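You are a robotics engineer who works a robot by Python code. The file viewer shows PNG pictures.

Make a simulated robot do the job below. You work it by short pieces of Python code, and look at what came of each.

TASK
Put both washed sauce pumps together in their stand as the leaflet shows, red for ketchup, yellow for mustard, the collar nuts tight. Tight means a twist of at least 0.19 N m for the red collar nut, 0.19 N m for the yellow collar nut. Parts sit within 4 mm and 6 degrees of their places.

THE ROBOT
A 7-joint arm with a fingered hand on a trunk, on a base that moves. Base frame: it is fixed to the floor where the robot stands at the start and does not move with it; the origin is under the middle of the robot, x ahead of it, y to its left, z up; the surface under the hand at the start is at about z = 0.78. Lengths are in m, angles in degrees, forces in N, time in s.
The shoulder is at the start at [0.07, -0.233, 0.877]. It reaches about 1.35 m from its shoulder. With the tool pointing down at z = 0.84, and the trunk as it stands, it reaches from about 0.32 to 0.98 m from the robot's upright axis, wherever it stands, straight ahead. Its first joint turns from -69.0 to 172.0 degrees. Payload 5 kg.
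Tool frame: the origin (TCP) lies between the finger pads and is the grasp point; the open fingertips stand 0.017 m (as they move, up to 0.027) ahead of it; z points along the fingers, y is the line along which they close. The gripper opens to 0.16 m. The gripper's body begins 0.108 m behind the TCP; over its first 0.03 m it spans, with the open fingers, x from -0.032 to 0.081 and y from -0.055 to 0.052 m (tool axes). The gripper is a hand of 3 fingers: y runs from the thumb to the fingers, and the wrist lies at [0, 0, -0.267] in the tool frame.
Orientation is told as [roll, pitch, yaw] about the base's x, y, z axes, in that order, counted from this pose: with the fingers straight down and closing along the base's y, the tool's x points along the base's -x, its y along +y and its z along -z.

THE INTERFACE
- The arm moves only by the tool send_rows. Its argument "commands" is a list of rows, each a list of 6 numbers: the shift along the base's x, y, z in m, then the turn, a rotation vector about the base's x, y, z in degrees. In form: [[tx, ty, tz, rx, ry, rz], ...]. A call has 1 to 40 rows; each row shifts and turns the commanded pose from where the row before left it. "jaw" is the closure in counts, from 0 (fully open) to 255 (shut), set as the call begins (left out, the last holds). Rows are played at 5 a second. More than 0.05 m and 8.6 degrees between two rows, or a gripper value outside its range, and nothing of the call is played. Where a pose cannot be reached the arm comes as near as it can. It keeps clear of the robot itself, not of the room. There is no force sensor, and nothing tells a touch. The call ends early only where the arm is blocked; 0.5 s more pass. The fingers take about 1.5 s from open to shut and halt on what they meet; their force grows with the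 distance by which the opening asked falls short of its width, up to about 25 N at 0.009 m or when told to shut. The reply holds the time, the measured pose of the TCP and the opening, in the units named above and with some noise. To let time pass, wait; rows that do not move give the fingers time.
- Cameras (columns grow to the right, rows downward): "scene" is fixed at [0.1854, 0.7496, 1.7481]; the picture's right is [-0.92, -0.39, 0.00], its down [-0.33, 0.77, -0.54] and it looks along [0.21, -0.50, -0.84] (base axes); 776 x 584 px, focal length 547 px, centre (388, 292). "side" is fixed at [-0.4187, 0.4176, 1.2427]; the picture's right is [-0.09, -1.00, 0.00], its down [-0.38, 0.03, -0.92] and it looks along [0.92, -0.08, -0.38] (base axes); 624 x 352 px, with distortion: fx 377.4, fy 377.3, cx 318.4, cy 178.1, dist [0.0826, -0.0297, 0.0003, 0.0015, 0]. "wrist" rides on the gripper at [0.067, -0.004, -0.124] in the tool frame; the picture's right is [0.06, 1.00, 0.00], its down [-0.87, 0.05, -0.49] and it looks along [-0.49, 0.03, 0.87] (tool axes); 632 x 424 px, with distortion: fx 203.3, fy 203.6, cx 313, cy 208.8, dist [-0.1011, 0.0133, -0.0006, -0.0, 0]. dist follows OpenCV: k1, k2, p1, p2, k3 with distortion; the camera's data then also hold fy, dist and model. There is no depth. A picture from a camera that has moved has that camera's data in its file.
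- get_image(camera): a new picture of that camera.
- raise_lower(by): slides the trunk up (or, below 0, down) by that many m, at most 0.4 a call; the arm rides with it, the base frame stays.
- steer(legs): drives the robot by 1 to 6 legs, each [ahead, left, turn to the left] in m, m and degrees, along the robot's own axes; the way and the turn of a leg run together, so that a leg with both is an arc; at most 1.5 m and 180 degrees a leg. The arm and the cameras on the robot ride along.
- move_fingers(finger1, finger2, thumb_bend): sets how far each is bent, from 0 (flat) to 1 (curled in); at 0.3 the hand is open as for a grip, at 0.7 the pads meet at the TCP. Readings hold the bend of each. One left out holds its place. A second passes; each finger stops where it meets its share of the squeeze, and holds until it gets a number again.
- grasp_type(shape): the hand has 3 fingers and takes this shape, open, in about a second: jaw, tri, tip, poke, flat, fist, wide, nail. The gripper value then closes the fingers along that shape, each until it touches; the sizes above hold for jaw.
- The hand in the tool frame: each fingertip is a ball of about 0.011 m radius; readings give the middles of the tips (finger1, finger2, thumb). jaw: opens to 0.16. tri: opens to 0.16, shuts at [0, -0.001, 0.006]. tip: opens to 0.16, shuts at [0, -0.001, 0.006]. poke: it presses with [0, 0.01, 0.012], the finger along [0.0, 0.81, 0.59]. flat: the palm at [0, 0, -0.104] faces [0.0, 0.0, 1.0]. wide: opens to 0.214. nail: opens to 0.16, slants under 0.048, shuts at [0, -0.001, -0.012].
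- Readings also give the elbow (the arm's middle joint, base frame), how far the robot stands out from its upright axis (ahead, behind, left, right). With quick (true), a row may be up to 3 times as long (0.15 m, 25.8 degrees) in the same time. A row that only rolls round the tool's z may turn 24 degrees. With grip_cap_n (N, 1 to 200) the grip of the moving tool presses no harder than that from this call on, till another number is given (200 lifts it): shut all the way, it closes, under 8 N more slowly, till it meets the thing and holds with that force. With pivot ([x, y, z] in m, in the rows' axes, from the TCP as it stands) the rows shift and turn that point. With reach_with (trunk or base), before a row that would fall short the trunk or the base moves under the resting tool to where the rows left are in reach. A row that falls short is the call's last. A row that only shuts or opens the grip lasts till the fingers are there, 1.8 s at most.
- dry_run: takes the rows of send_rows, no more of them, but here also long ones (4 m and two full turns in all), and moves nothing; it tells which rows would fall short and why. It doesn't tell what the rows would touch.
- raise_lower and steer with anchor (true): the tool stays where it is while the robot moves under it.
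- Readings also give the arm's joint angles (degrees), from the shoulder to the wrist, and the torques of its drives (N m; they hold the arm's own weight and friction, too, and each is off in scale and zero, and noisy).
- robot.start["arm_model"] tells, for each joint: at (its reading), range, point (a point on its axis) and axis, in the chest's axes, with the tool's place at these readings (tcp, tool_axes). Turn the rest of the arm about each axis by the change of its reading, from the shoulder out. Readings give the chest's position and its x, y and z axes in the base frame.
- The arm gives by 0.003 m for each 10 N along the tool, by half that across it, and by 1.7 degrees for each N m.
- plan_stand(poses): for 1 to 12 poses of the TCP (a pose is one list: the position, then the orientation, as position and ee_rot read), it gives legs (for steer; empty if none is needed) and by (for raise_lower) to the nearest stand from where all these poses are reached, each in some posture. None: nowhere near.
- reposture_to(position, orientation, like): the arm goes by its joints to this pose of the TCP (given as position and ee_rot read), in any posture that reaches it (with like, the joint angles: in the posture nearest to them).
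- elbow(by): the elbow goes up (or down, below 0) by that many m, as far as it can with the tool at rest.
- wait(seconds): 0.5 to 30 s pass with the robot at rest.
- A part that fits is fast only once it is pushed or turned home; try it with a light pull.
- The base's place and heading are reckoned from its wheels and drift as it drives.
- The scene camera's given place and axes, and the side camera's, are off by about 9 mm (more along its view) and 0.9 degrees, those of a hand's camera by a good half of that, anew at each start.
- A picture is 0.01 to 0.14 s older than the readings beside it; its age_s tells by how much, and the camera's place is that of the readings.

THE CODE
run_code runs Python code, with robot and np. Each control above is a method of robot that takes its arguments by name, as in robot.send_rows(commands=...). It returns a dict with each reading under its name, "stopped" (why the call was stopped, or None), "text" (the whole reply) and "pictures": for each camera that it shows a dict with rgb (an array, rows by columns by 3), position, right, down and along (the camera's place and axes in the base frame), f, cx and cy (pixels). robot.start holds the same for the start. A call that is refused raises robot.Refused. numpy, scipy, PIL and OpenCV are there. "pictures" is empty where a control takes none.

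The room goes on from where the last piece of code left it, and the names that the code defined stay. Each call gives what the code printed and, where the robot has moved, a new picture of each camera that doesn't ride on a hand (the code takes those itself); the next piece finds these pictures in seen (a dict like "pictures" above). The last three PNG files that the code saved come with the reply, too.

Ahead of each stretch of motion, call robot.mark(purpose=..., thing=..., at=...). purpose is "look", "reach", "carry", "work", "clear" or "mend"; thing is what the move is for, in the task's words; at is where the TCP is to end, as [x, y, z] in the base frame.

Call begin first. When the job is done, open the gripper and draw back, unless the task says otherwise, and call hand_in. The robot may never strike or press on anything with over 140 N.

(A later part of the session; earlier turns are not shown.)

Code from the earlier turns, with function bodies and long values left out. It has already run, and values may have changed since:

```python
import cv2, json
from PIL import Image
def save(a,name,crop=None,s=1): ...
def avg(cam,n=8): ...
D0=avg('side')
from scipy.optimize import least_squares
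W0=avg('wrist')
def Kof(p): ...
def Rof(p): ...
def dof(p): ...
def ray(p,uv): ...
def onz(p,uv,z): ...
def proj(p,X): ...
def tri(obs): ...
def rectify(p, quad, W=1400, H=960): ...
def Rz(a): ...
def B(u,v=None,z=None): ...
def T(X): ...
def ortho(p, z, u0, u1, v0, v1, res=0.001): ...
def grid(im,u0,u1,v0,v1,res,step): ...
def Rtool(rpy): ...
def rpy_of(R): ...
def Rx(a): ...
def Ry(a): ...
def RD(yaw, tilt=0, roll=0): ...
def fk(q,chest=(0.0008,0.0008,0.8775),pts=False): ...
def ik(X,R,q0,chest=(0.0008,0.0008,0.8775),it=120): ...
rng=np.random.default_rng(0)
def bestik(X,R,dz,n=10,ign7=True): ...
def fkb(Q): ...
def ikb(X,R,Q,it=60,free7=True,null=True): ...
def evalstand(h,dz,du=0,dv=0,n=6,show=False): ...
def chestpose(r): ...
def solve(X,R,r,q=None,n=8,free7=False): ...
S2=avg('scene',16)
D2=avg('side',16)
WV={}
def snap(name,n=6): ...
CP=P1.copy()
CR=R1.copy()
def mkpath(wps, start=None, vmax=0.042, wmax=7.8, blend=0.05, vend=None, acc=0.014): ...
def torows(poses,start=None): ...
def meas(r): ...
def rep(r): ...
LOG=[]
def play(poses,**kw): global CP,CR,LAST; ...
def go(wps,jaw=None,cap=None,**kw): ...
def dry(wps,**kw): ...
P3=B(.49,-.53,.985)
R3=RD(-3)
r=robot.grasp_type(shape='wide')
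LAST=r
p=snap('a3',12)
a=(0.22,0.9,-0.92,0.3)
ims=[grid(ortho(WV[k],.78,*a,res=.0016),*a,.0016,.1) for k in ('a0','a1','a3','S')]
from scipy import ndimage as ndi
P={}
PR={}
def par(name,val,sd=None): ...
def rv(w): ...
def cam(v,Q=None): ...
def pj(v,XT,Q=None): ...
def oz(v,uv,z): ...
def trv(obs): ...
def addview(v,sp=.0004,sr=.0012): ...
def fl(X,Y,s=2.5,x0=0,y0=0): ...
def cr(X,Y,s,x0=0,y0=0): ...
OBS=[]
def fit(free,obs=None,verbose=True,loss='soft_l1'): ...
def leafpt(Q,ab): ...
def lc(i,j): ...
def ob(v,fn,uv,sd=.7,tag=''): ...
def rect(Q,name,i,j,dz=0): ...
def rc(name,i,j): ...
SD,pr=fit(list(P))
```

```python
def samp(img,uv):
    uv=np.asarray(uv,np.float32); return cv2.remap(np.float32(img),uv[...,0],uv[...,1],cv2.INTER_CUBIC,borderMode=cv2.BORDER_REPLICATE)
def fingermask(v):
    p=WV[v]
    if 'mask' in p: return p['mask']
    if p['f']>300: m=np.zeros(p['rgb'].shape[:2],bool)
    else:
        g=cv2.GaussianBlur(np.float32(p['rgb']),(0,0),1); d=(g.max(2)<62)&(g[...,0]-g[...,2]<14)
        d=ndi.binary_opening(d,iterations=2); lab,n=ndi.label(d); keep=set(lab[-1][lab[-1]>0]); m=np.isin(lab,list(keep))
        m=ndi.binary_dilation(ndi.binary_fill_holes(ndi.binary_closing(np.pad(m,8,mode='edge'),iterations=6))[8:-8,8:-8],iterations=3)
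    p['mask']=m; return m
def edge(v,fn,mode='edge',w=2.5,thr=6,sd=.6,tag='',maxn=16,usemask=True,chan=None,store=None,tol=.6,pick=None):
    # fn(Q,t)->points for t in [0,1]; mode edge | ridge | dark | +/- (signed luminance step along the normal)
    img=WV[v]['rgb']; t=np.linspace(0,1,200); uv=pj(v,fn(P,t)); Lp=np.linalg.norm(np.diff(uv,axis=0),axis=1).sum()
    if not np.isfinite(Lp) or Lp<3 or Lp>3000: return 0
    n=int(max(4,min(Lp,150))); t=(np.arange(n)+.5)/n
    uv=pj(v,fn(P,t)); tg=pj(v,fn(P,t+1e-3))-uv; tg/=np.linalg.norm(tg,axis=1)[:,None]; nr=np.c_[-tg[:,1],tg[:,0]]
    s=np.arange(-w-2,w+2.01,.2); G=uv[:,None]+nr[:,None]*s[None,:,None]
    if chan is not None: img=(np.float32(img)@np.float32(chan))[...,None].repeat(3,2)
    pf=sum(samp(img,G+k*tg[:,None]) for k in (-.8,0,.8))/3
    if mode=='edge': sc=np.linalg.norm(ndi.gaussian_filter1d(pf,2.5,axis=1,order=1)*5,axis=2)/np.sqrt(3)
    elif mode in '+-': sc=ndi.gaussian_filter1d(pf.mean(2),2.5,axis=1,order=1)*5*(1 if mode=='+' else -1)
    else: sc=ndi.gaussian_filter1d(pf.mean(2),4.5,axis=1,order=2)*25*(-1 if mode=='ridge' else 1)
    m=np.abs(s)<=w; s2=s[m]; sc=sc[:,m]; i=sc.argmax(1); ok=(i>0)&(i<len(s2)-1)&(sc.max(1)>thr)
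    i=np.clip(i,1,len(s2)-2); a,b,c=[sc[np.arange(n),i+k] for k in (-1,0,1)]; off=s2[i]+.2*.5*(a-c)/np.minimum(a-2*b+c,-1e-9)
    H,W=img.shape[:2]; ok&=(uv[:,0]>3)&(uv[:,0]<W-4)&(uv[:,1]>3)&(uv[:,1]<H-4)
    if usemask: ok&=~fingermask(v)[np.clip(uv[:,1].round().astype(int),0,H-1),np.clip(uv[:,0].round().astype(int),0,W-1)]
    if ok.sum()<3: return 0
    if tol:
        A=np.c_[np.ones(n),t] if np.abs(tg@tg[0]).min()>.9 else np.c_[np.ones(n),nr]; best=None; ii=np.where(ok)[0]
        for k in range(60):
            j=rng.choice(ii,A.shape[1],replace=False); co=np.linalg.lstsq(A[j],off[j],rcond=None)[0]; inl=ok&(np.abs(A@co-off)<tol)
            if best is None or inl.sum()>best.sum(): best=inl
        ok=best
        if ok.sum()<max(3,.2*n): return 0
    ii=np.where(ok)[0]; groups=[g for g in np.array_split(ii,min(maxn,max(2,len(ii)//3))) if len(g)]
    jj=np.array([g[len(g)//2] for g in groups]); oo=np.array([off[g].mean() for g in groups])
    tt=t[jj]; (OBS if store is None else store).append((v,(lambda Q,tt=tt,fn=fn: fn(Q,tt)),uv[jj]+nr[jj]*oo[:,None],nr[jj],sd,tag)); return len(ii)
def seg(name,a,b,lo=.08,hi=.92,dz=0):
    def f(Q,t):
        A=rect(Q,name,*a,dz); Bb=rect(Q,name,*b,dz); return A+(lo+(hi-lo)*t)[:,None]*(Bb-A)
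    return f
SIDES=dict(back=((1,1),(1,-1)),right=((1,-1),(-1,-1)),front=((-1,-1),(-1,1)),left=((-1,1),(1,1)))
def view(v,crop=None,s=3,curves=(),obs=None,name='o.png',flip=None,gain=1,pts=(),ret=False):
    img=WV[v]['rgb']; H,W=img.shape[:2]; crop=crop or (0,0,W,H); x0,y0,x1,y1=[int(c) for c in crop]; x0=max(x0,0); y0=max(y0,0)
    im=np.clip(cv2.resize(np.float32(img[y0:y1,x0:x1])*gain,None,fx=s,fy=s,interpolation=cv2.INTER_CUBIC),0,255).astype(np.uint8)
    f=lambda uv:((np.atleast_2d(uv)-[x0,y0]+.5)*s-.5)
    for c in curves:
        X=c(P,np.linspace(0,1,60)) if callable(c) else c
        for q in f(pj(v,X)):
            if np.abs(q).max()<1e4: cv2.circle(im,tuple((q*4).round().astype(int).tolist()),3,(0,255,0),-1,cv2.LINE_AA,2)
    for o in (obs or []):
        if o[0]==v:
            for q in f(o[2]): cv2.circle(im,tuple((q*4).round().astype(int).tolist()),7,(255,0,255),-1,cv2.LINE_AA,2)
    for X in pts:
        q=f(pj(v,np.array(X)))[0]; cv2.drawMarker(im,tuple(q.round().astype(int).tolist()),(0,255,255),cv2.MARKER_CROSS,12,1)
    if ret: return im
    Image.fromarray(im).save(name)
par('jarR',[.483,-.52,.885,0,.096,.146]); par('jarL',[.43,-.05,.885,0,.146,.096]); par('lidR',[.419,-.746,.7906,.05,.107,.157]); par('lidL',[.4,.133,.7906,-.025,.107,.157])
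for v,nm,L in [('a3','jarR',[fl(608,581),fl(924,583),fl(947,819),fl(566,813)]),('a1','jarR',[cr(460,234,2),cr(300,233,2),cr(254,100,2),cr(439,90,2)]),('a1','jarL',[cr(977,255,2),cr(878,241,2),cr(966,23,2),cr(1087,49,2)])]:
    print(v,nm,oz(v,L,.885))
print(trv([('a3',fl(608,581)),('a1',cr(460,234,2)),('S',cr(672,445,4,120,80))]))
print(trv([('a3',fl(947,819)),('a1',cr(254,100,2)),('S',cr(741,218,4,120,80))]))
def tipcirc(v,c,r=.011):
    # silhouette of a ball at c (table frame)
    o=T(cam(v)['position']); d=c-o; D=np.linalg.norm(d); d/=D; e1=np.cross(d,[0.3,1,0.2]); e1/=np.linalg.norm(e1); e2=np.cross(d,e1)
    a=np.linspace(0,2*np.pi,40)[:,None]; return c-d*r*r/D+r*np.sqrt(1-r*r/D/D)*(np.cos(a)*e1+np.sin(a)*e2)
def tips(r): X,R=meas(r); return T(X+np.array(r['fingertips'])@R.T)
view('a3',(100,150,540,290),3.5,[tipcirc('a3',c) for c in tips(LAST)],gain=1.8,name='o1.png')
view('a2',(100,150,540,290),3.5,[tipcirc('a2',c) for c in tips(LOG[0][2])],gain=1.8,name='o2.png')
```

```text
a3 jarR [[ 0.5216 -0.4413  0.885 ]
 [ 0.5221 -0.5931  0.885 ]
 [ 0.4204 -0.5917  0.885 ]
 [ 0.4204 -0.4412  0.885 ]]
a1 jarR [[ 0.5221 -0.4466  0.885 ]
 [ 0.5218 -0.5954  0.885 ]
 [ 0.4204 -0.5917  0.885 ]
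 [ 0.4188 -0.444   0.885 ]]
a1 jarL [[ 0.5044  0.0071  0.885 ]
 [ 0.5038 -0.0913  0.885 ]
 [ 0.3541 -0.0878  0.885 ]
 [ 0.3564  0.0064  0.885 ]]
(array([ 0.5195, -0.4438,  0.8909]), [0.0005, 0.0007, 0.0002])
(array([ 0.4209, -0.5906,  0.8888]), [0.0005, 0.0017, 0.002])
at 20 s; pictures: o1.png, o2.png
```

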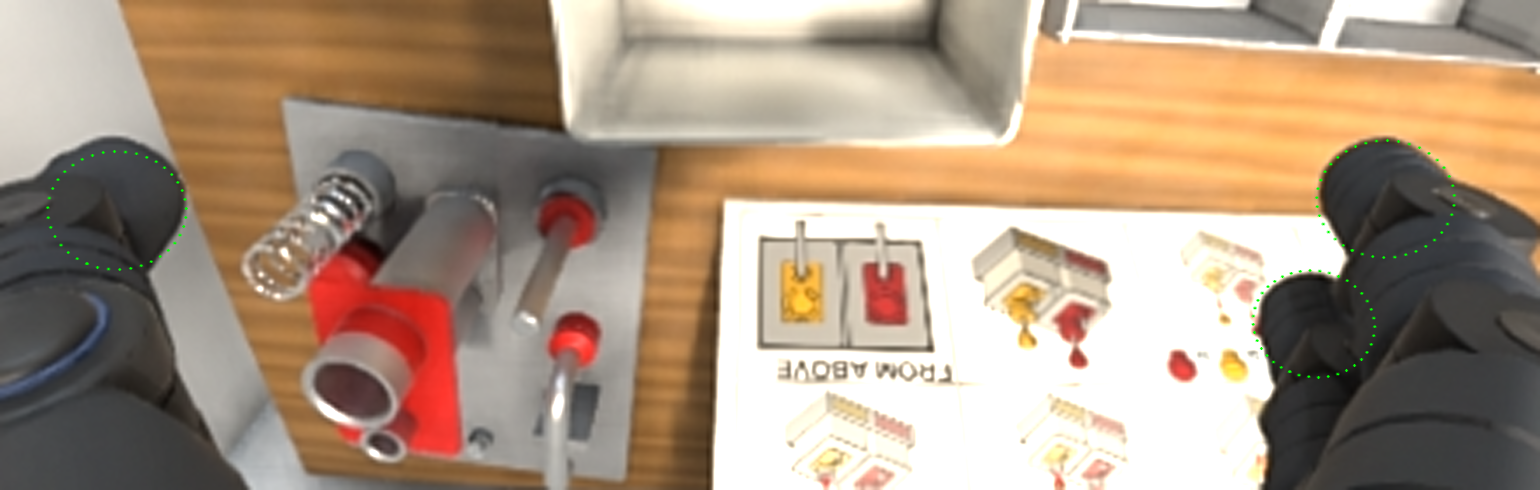

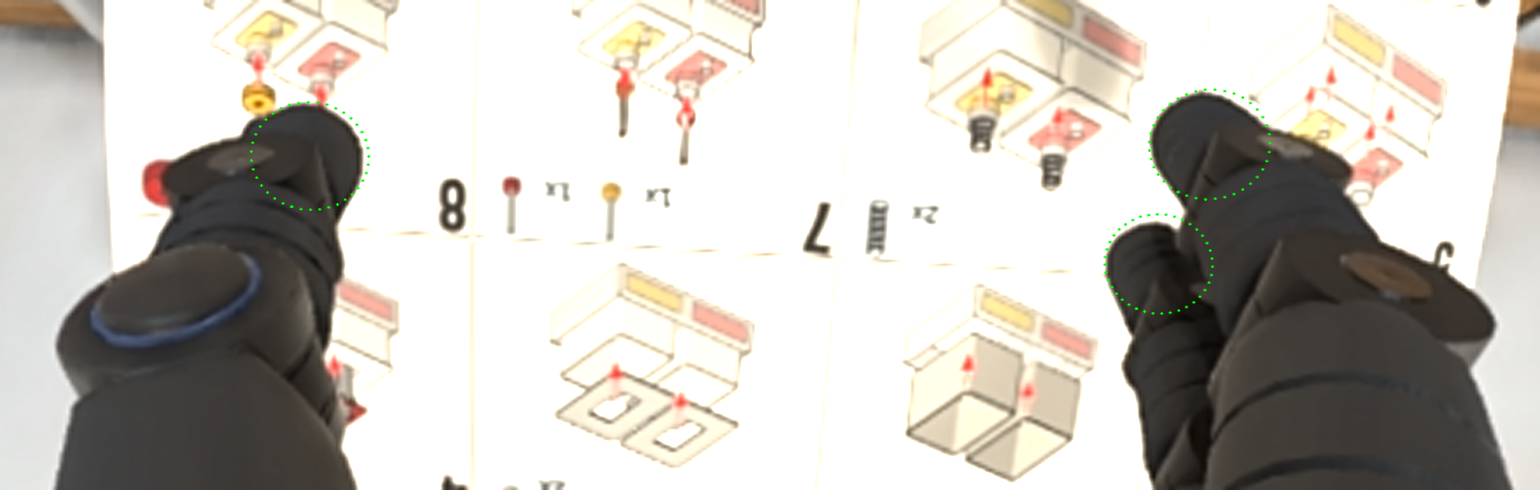

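```python
par('jarR',[.470,-.517,.888,0,.098,.147]); par('jarL',[.43,-.042,.888,0,.147,.098])
def leafseg(a,b):
    def f(Q,t):
        ab=np.array(a)+(.03+.94*t)[:,None]*(np.array(b)-np.array(a)); return leafpt(Q,ab*Q['leafsz'])
    return f
def leafline(kind,k):
    def f(Q,t):
        g=Q['lgrid']; t=.03+.94*t
        ab=np.c_[g[0]+k*g[1]+0*t,g[2]+3*g[3]*t] if kind=='v' else np.c_[g[0]+4*g[1]*t,g[2]+k*g[3]+0*t]
        return leafpt(Q,ab)
    return f
par('lgrid',[.006,.102,.008,.087])
def collect(views,w=2.5,objs=('stand','jarR','jarL','lidR','lidL','slotR','slotL','ymat','rmat','table','leaf')):
    for v in views:
        o=T(cam(v)['position']); cnt={}
        for nm in objs:
            n=0
            if nm=='leaf':
                for a,b in [((0,0),(0,1)),((0,1),(1,1)),((1,1),(1,0)),((1,0),(0,0))]: n+=edge(v,leafseg(a,b),w=w,thr=10,tag='e',maxn=6,sd=1)
                if WV[v]['f']<300 and v not in('a0','w0'):
                    for k in range(5): n+=edge(v,leafline('v',k),'dark',w=w,thr=2,tag='e',maxn=8,sd=.4)
                    for k in range(4): n+=edge(v,leafline('h',k),'dark',w=w,thr=2,tag='e',maxn=8,sd=.4)
            else:
                for sname,(a,b) in list(SIDES.items())+([('div',((1,0),(-1,0)))] if nm=='stand' else []):
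                    A=rect(P,nm,*a); Bb=rect(P,nm,*b); out=(A+Bb)/2-P[nm][:3]; facing=np.dot(o-(A+Bb)/2,out)>0
                    if nm in('stand','jarR','jarL'): n+=edge(v,seg(nm,a,b),'ridge',w=w,thr=6,tag='e',maxn=6,sd=.6)
                    elif nm.startswith('slot'):
                        if facing: n+=edge(v,seg(nm,a,b),w=w,thr=8,tag='e',maxn=4,sd=.5)
                    elif nm.startswith('lid') or not facing: n+=edge(v,seg(nm,a,b,.12,.88),w=w,thr=7,tag='e',maxn=6,sd=.6 if not facing else 1.2)
            cnt[nm]=n
        print(v,cnt)
for it,w in enumerate((3.5,2,1.5)):
    OBS[:]=[o for o in OBS if o[5]=='man']
    collect(['a1','a2','a3','S','D','w0'],w)
    SD,pr=fit(list(P),loss='cauchy')
for k in P: print(k,P[k],SD[k])
view('a3',s=2.4,obs=OBS,name='o1.png'); view('a1',(0,0,632,300),s=2.4,obs=OBS,name='o2.png'); view('S',(110,80,570,570),s=2.4,obs=OBS,name='o3.png')
```

```text
a1 {'stand': 364, 'jarR': 260, 'jarL': 289, 'lidR': 210, 'lidL': 153, 'slotR': 21, 'slotL': 47, 'ymat': 36, 'rmat': 16, 'table': 290, 'leaf': 1050}
a2 {'stand': 0, 'jarR': 0, 'jarL': 0, 'lidR': 0, 'lidL': 0, 'slotR': 0, 'slotL': 0, 'ymat': 23, 'rmat': 24, 'table': 0, 'leaf': 1276}
a3 {'stand': 630, 'jarR': 328, 'jarL': 0, 'lidR': 240, 'lidL': 0, 'slotR': 24, 'slotL': 0, 'ymat': 0, 'rmat': 69, 'table': 135, 'leaf': 880}
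S {'stand': 324, 'jarR': 153, 'jarL': 171, 'lidR': 95, 'lidL': 215, 'slotR': 29, 'slotL': 51, 'ymat': 256, 'rmat': 72, 'table': 390, 'leaf': 457}
D {'stand': 149, 'jarR': 83, 'jarL': 144, 'lidR': 55, 'lidL': 176, 'slotR': 7, 'slotL': 41, 'ymat': 46, 'rmat': 38, 'table': 87, 'leaf': 248}
w0 {'stand': 98, 'jarR': 0, 'jarL': 170, 'lidR': 0, 'lidL': 170, 'slotR': 0, 'slotL': 14, 'ymat': 135, 'rmat': 11, 'table': 274, 'leaf': 303}
rms px {'a1': 1.04, 'a2': 0.28, 'a3': 0.53, 'S': 0.44, 'D': 0.72, 'w0': 0.39}
a1 {'stand': 365, 'jarR': 258, 'jarL': 288, 'lidR': 219, 'lidL': 150, 'slotR': 21, 'slotL': 21, 'ymat': 36, 'rmat': 14, 'table': 273, 'leaf': 1320}
a2 {'stand': 0, 'jarR': 0, 'jarL': 0, 'lidR': 0, 'lidL': 0, 'slotR': 0, 'slotL': 0, 'ymat': 28, 'rmat': 23, 'table': 0, 'leaf': 1359}
a3 {'stand': 628, 'jarR': 332, 'jarL': 0, 'lidR': 254, 'lidL': 0, 'slotR': 24, 'slotL': 0, 'ymat': 28, 'rmat': 70, 'table': 136, 'leaf': 927}
S {'stand': 329, 'jarR': 153, 'jarL': 206, 'lidR': 100, 'lidL': 217, 'slotR': 29, 'slotL': 52, 'ymat': 264, 'rmat': 77, 'table': 395, 'leaf': 530}
D {'stand': 162, 'jarR': 85, 'jarL': 143, 'lidR': 61, 'lidL': 178, 'slotR': 16, 'slotL': 42, 'ymat': 51, 'rmat': 34, 'table': 106, 'leaf': 274}
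w0 {'stand': 98, 'jarR': 0, 'jarL': 169, 'lidR': 0, 'lidL': 171, 'slotR': 0, 'slotL': 14, 'ymat': 138, 'rmat': 13, 'table': 283, 'leaf': 338}
rms px {'a1': 0.39, 'a2': 0.19, 'a3': 0.46, 'S': 0.42, 'D': 0.41, 'w0': 0.34}
a1 {'stand': 362, 'jarR': 258, 'jarL': 288, 'lidR': 219, 'lidL': 151, 'slotR': 21, 'slotL': 21, 'ymat': 37, 'rmat': 14, 'table': 242, 'leaf': 1320}
a2 {'stand': 0, 'jarR': 0, 'jarL': 0, 'lidR': 0, 'lidL': 0, 'slotR': 0, 'slotL': 0, 'ymat': 27, 'rmat': 22, 'table': 0, 'leaf': 1359}
a3 {'stand': 626, 'jarR': 332, 'jarL': 0, 'lidR': 259, 'lidL': 0, 'slotR': 24, 'slotL': 0, 'ymat': 29, 'rmat': 64, 'table': 137, 'leaf': 932}
S {'stand': 330, 'jarR': 153, 'jarL': 206, 'lidR': 102, 'lidL': 217, 'slotR': 29, 'slotL': 52, 'ymat': 263, 'rmat': 78, 'table': 395, 'leaf': 530}
D {'stand': 165, 'jarR': 86, 'jarL': 143, 'lidR': 63, 'lidL': 178, 'slotR': 16, 'slotL': 43, 'ymat': 59, 'rmat': 19, 'table': 110, 'leaf': 313}
w0 {'stand': 98, 'jarR': 0, 'jarL': 167, 'lidR': 0, 'lidL': 171, 'slotR': 0, 'slotL': 14, 'ymat': 137, 'rmat': 14, 'table': 285, 'leaf': 361}
rms px {'a1': 0.32, 'a2': 0.19, 'a3': 0.39, 'S': 0.39, 'D': 0.35, 'w0': 0.3}
he [ 0.0016 -0.0013  0.0015 -0.0043 -0.0091 -0.0027] [0.004  0.0011 0.0012 0.0016 0.0015 0.0017]
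cS [ 0.0036 -0.0013 -0.0095 -0.0069  0.0114  0.0249] [0.0029 0.0037 0.0027 0.0015 0.0019 0.002 ]
cD [-0.0024 -0.0048  0.0048 -0.0031  0.0047 -0.0109] [0.0036 0.0025 0.0039 0.0016 0.0022 0.0017]
n_a0 [0. 0. 0. 0. 0. 0.] [0.0004 0.0004 0.0004 0.0012 0.0012 0.0012]
n_a1 [ 0.0002 -0.0002  0.0008  0.0003 -0.0003 -0.0008] [0.0003 0.0004 0.0003 0.0009 0.0009 0.0008]
n_a2 [ 0.0001  0.     -0.0003  0.0003  0.0001  0.0002] [0.0003 0.0004 0.0004 0.0011 0.001  0.0009]
n_a3 [-0.0002  0.0001 -0.0003 -0.0001  0.0002  0.0007] [0.0004 0.0004 0.0004 0.0009 0.0009 0.0008]
n_w0 [ 0.0045 -0.0013 -0.0005 -0.0006  0.0005 -0.0008] [0.0031 0.0021 0.0005 0.0013 0.0012 0.0014]
leaf [ 0.6067 -0.1237  0.7883 -0.0226 -0.0017  0.5246] [0.0013 0.0041 0.0014 0.0021 0.0012 0.0019]
leafsz [0.4183 0.2988] [0.0009 0.0007]
stand [ 0.4164 -0.2922  0.8382 -0.0151  0.1602  0.2264] [0.0013 0.0041 0.0014 0.0027 0.0005 0.0006]
slotR [ 0.4185 -0.7425  0.7946  0.0536  0.0377  0.0764] [0.0014 0.0043 0.0018 0.0086 0.0006 0.0008]
slotL [ 0.4001  0.1311  0.7953 -0.0165  0.0379  0.0769] [0.0017 0.0042 0.0016 0.0097 0.0007 0.0008]
ymat [ 0.6384  0.1211  0.7902 -0.0132  0.2448  0.186 ] [0.0016 0.0042 0.0016 0.0034 0.0008 0.0008]
rmat [ 0.6784 -0.6859  0.7904 -0.145   0.2455  0.1873] [0.0013 0.0043 0.0016 0.0047 0.0011 0.0013]
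table [ 0.5534 -0.2954  0.7813 -0.0174  0.5713  1.095 ] [0.0013 0.0041 0.0016 0.0023 0.0015 0.0028]
jarR [ 0.4692 -0.5156  0.8918 -0.0017  0.0964  0.1468] [0.0012 0.0041 0.0014 0.0041 0.0004 0.0005]
jarL [ 0.4279 -0.0464  0.8928 -0.0209  0.1459  0.0957] [0.0014 0.0041 0.0014 0.0049 0.0005 0.0005]
lidR [ 0.4183 -0.7453  0.7934  0.0525  0.108   0.164 ] [0.0014 0.0043 0.0018 0.0049 0.0005 0.001 ]
lidL [ 0.4002  0.1313  0.7951 -0.0206  0.1062  0.1579] [0.0017 0.0041 0.0016 0.0057 0.0005 0.0007]
lgrid [0.0091 0.1001 0.0069 0.0869] [0.0004 0.0002 0.0003 0.0002]
at 20 s; pictures: o1.png, o2.png, o3.png
```

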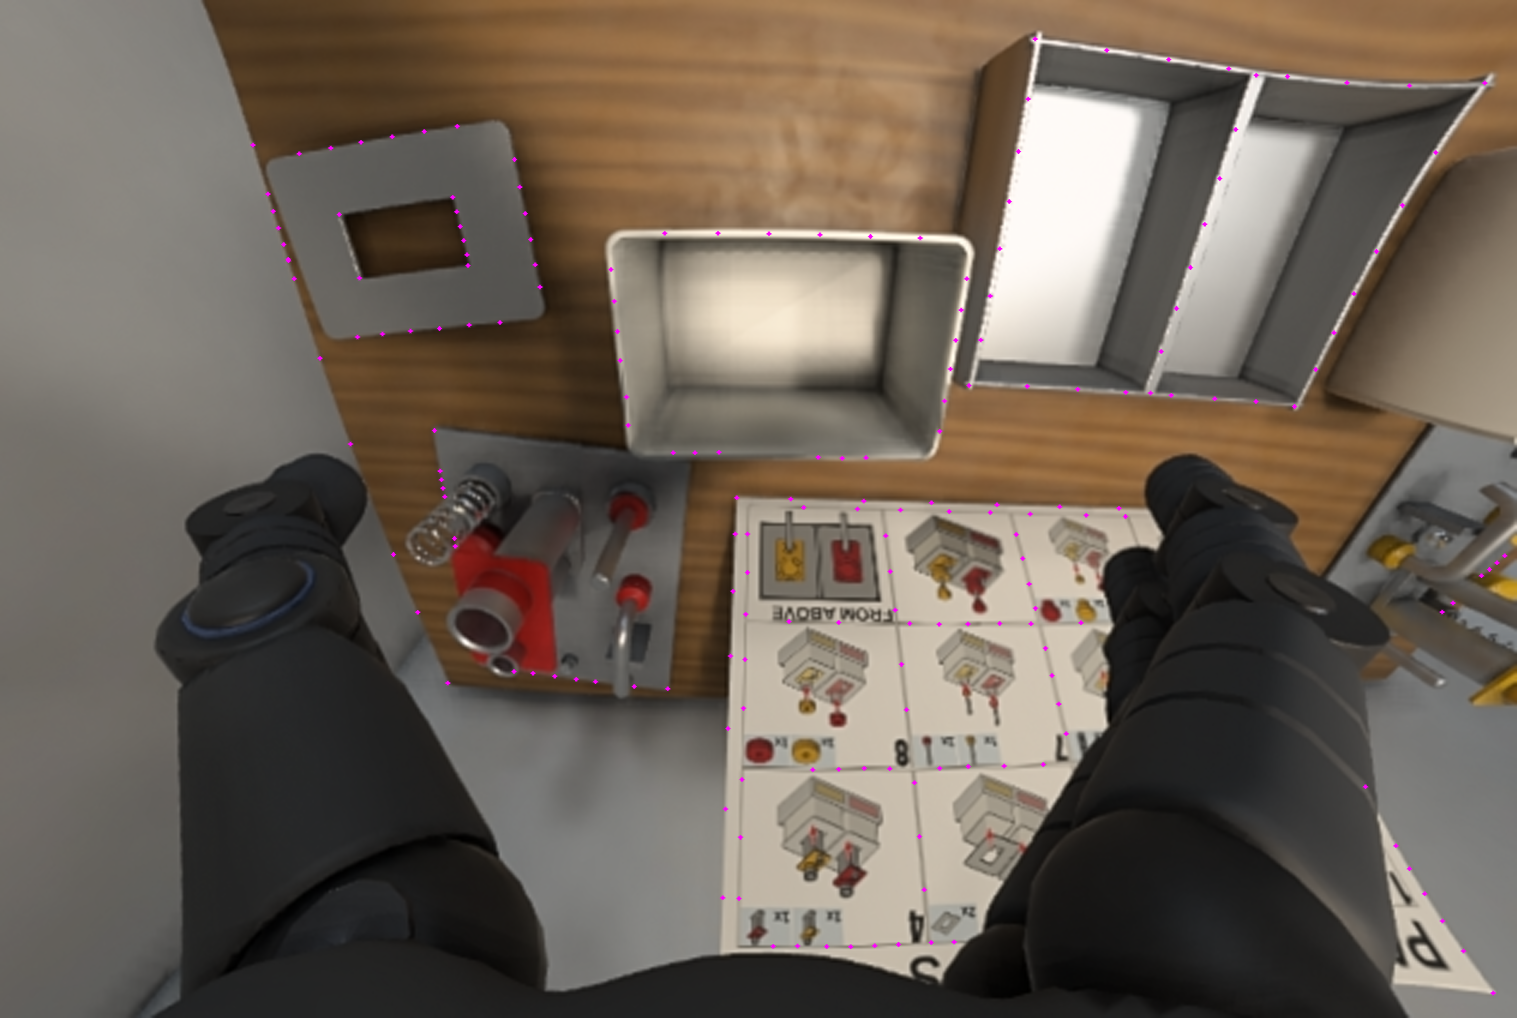

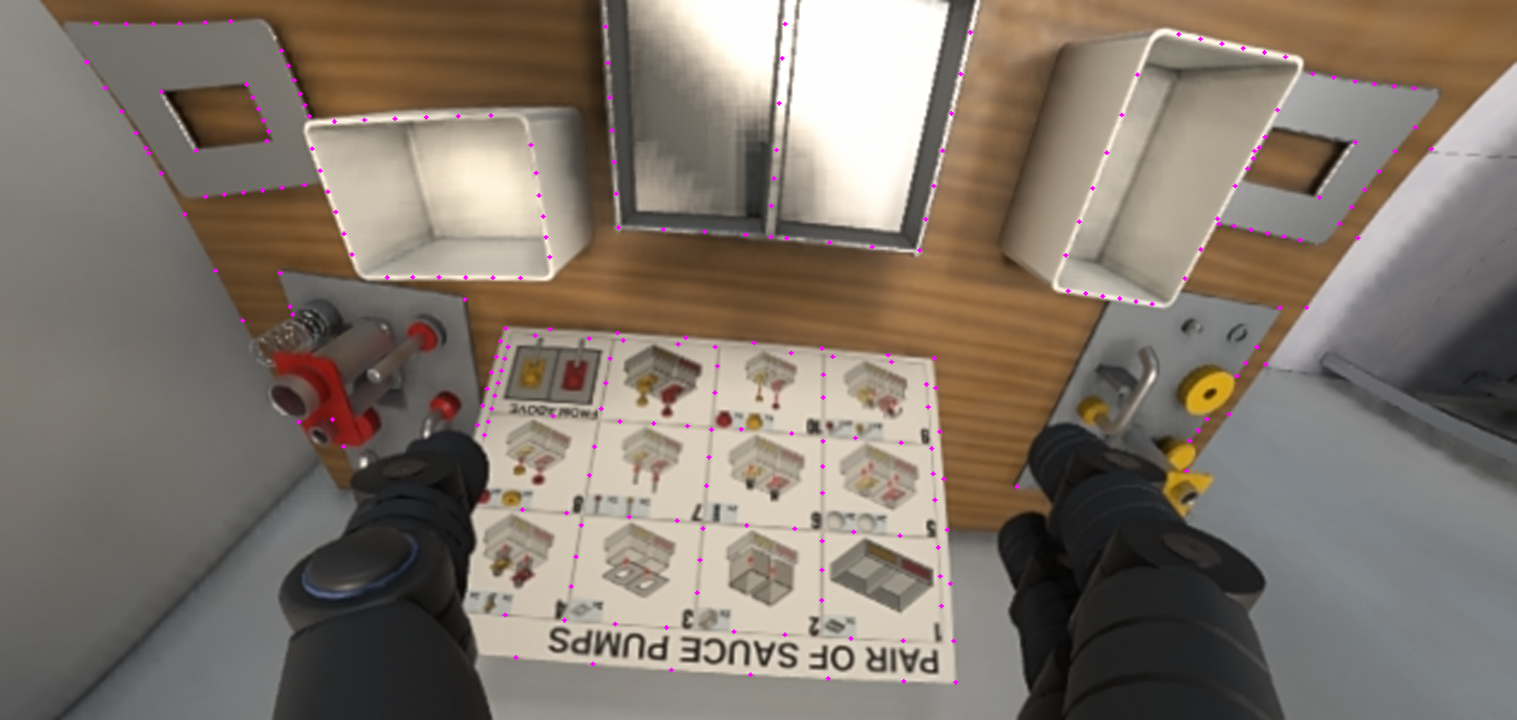

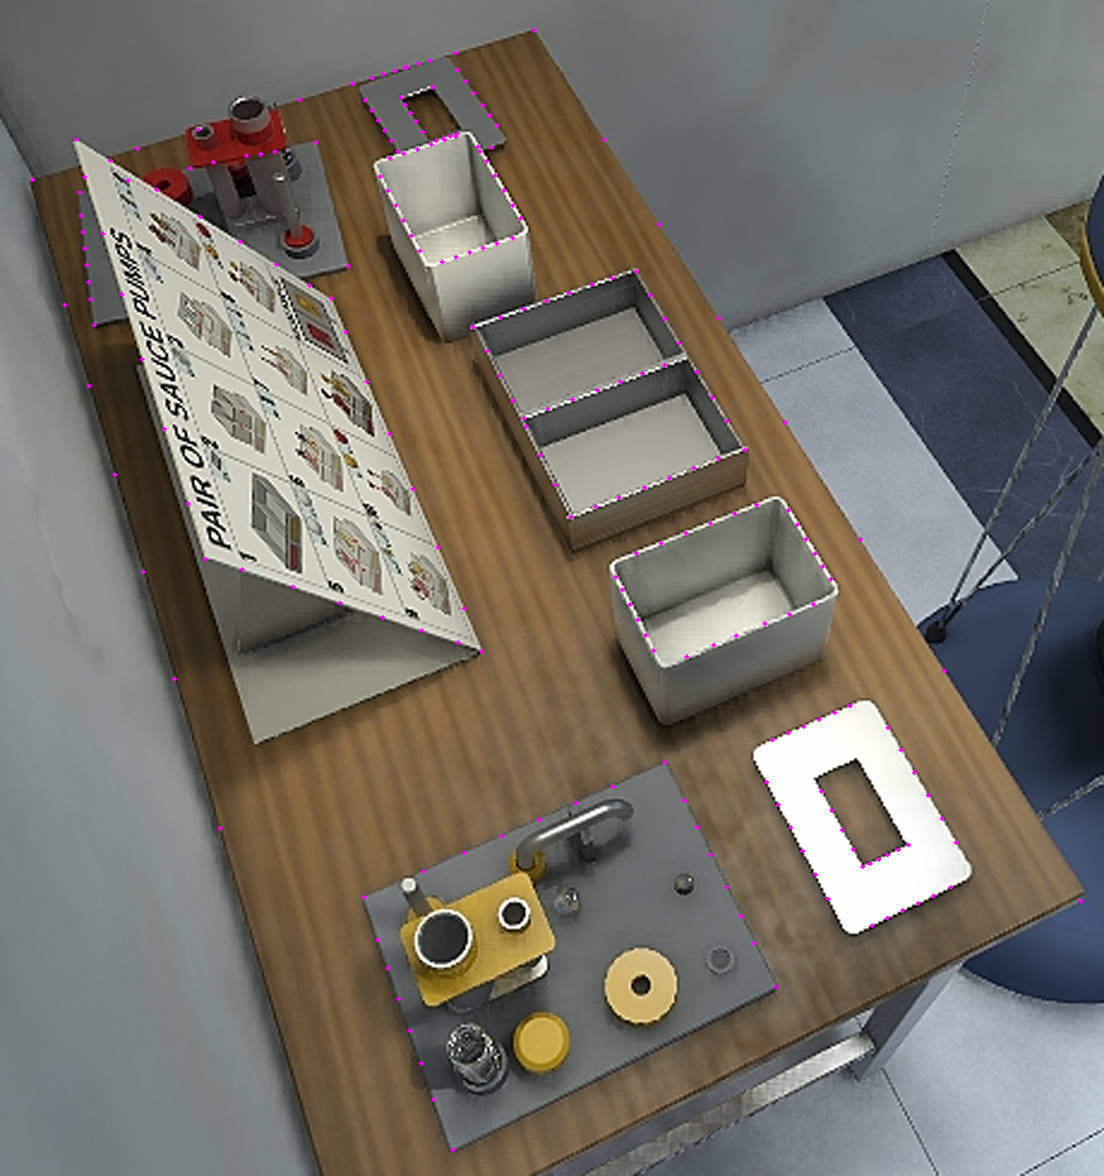

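```python
WV['D0']=D0; WV['Dn']=avg('side',8)
view('D0',(190,0,360,75),8,[tipcirc('D0',c) for c in tips(robot.start)],gain=2,name='o1.png')
view('Dn',(370,20,480,150),9,[tipcirc('Dn',c) for c in tips(LAST)],gain=2,name='o2.png')
```

```text
at 20 s; pictures: o1.png, o2.png
```

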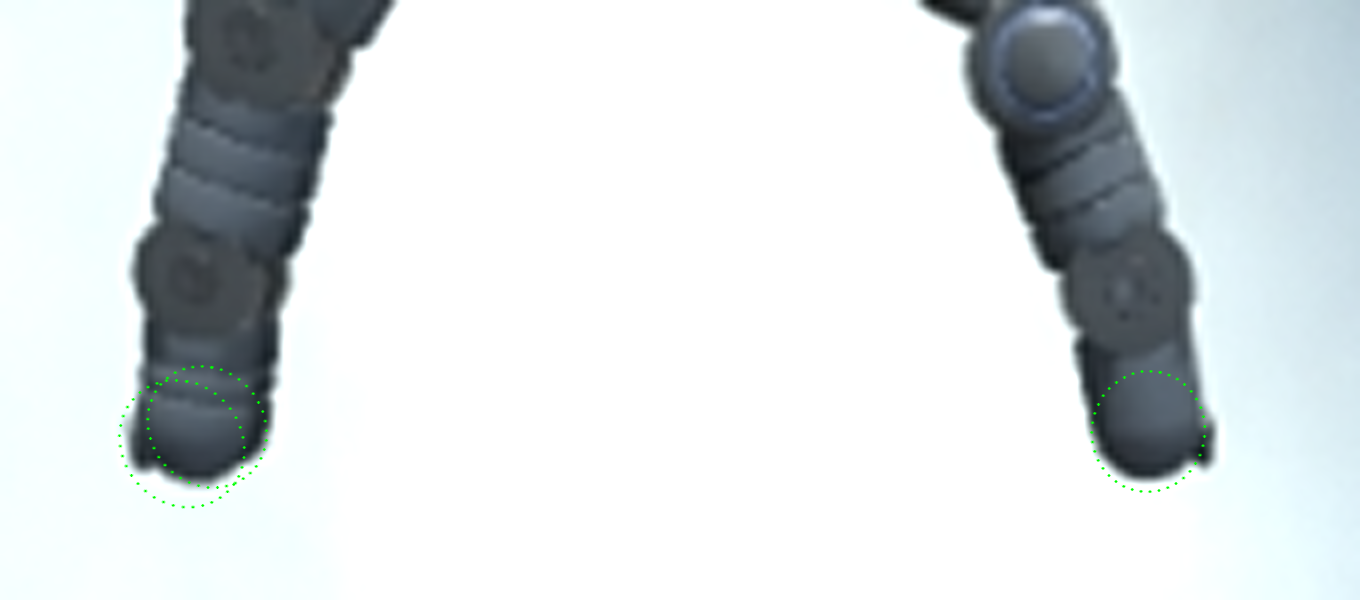

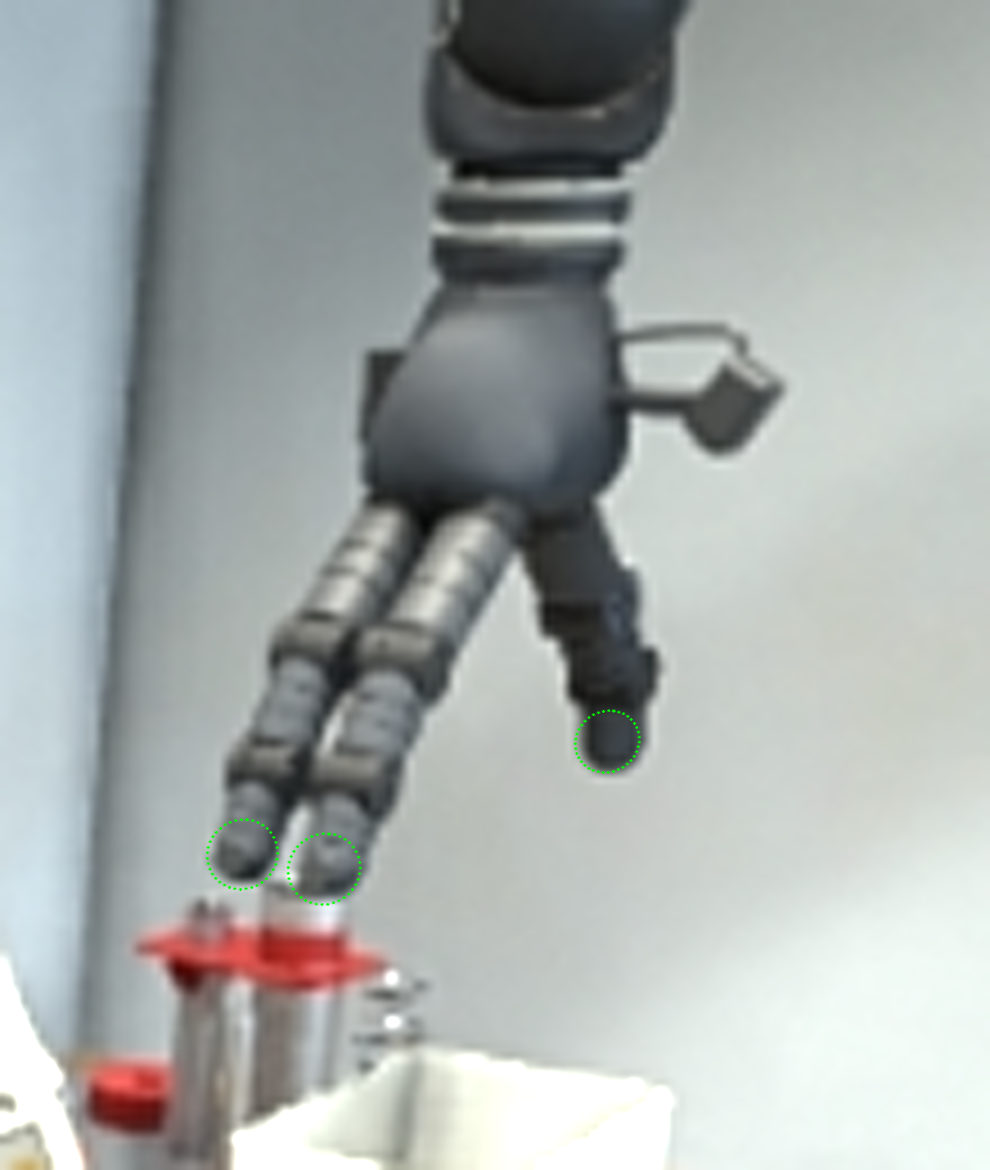

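```python
def grip(jaw,cap=None,n=1):
    k=dict(jaw=int(jaw))
    if cap is not None: k['grip_cap_n']=cap
    r=play([(CP,CR)]*n,**k); print('   tips',r['fingertips']); return r
def mark(purpose,thing,pT): robot.mark(purpose=purpose,thing=thing,at=B(pT).round(4).tolist())
j=P['jarR']; g=np.array([j[0],j[1],.882]); yw=np.degrees(j[3])
mark('reach','right jar',g)
go([(B(g+[0,0,.045]),RD(yw)),(B(g),RD(yw),.02)],blend=.03)
p=snap('a4',8)
r=grip(255,18)
p=snap('a5',8); save(np.vstack([WV['a4']['rgb'][::-1,::-1],p['rgb'][::-1,::-1]]),'w.png',s=1.7)
```

```text
t 21.3 T [ 0.4705 -0.5158  0.8836] err mm [ 1.3 -0.2  1.6] rot err [-0.1  0.2 -0.3] w 0.2136 bend [0.08, 0.08, 0.0] stop None
   q [117.5, 61.0, -130.9, 116.8, -69.9, 4.1, 41.2] tq [25.56, -20.39, 25.19, -1.66, 0.12, 0.25, 0.22]
t 24.4 T [ 0.4705 -0.5157  0.8838] err mm [ 1.3 -0.1  1.8] rot err [ 0.   0.  -0.3] w 0.1477 bend [0.35, 0.34, 0.32] stop None
   q [117.5, 61.0, -130.9, 116.8, -69.8, 4.0, 41.2] tq [24.95, -20.33, 24.17, -1.62, 0.18, 0.51, 0.23]
   tips [[0.0148, 0.081, 0.0073], [-0.0148, 0.0819, 0.0067], [0.0004, -0.087, 0.0061]]
at 24 s; pictures: scene, side, w.png
```

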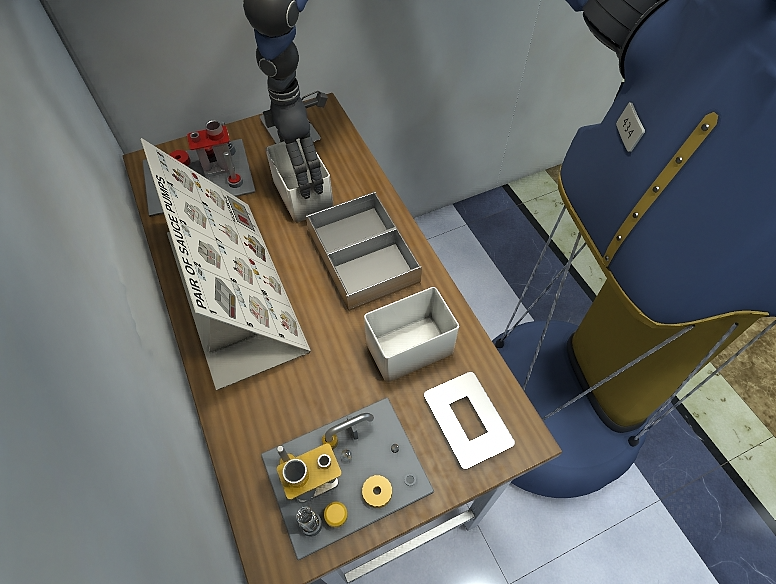

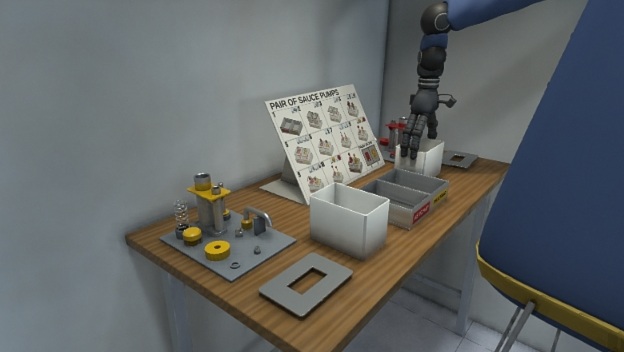

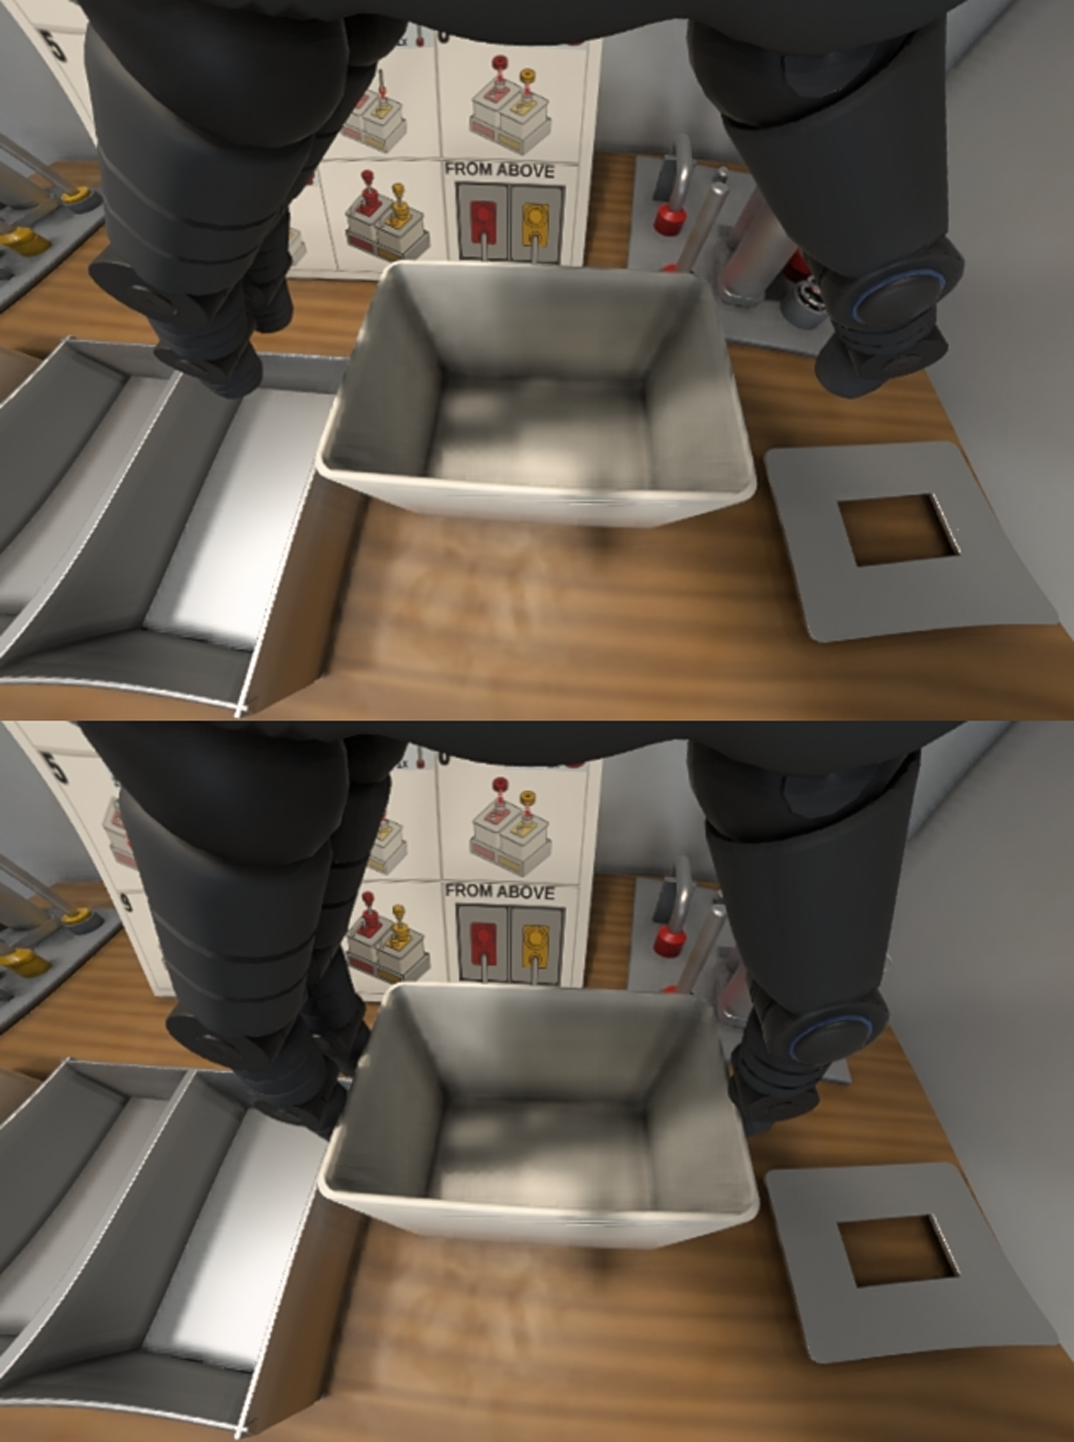

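```python
def bay(s,z=0):  # s=+1 left (ketchup), -1 right (mustard)
    c=P['stand']; q=c[:3]+Rz(np.degrees(c[3]))@np.array([0,s*.0572,0]); q[2]=z; return q
sy=np.degrees(P['stand'][3])
h=bay(-1,.952)+[-.003,0,0]
mark('carry','right jar',bay(-1,.886))
wp=[(B(T(CP)+[0,0,.075]),RD(yw+5),.03),(B(h+[0,0,.008]),RD(sy+88)),(B(h),RD(sy+90))]
go(wp,blend=.03)
p=snap('a6',8); save(p['rgb'],'w.png',s=2.4); print(LAST['fingertips'])
```

```text
t 28.1 T [ 0.4117 -0.3499  0.9531] err mm [-0.9 -0.5  1.1] rot err [-0.  -0.1 -0.1] w 0.1471 bend [0.34, 0.34, 0.32] stop None
   q [122.4, 51.7, -126.5, 134.7, -69.6, 6.7, -22.3] tq [25.02, -17.7, 21.79, -3.15, 0.02, 0.41, 0.22]
[[0.0148, 0.0825, 0.0064], [-0.0148, 0.0819, 0.0067], [0.0003, -0.0867, 0.0067]]
at 28 s; pictures: scene, side, w.png
```

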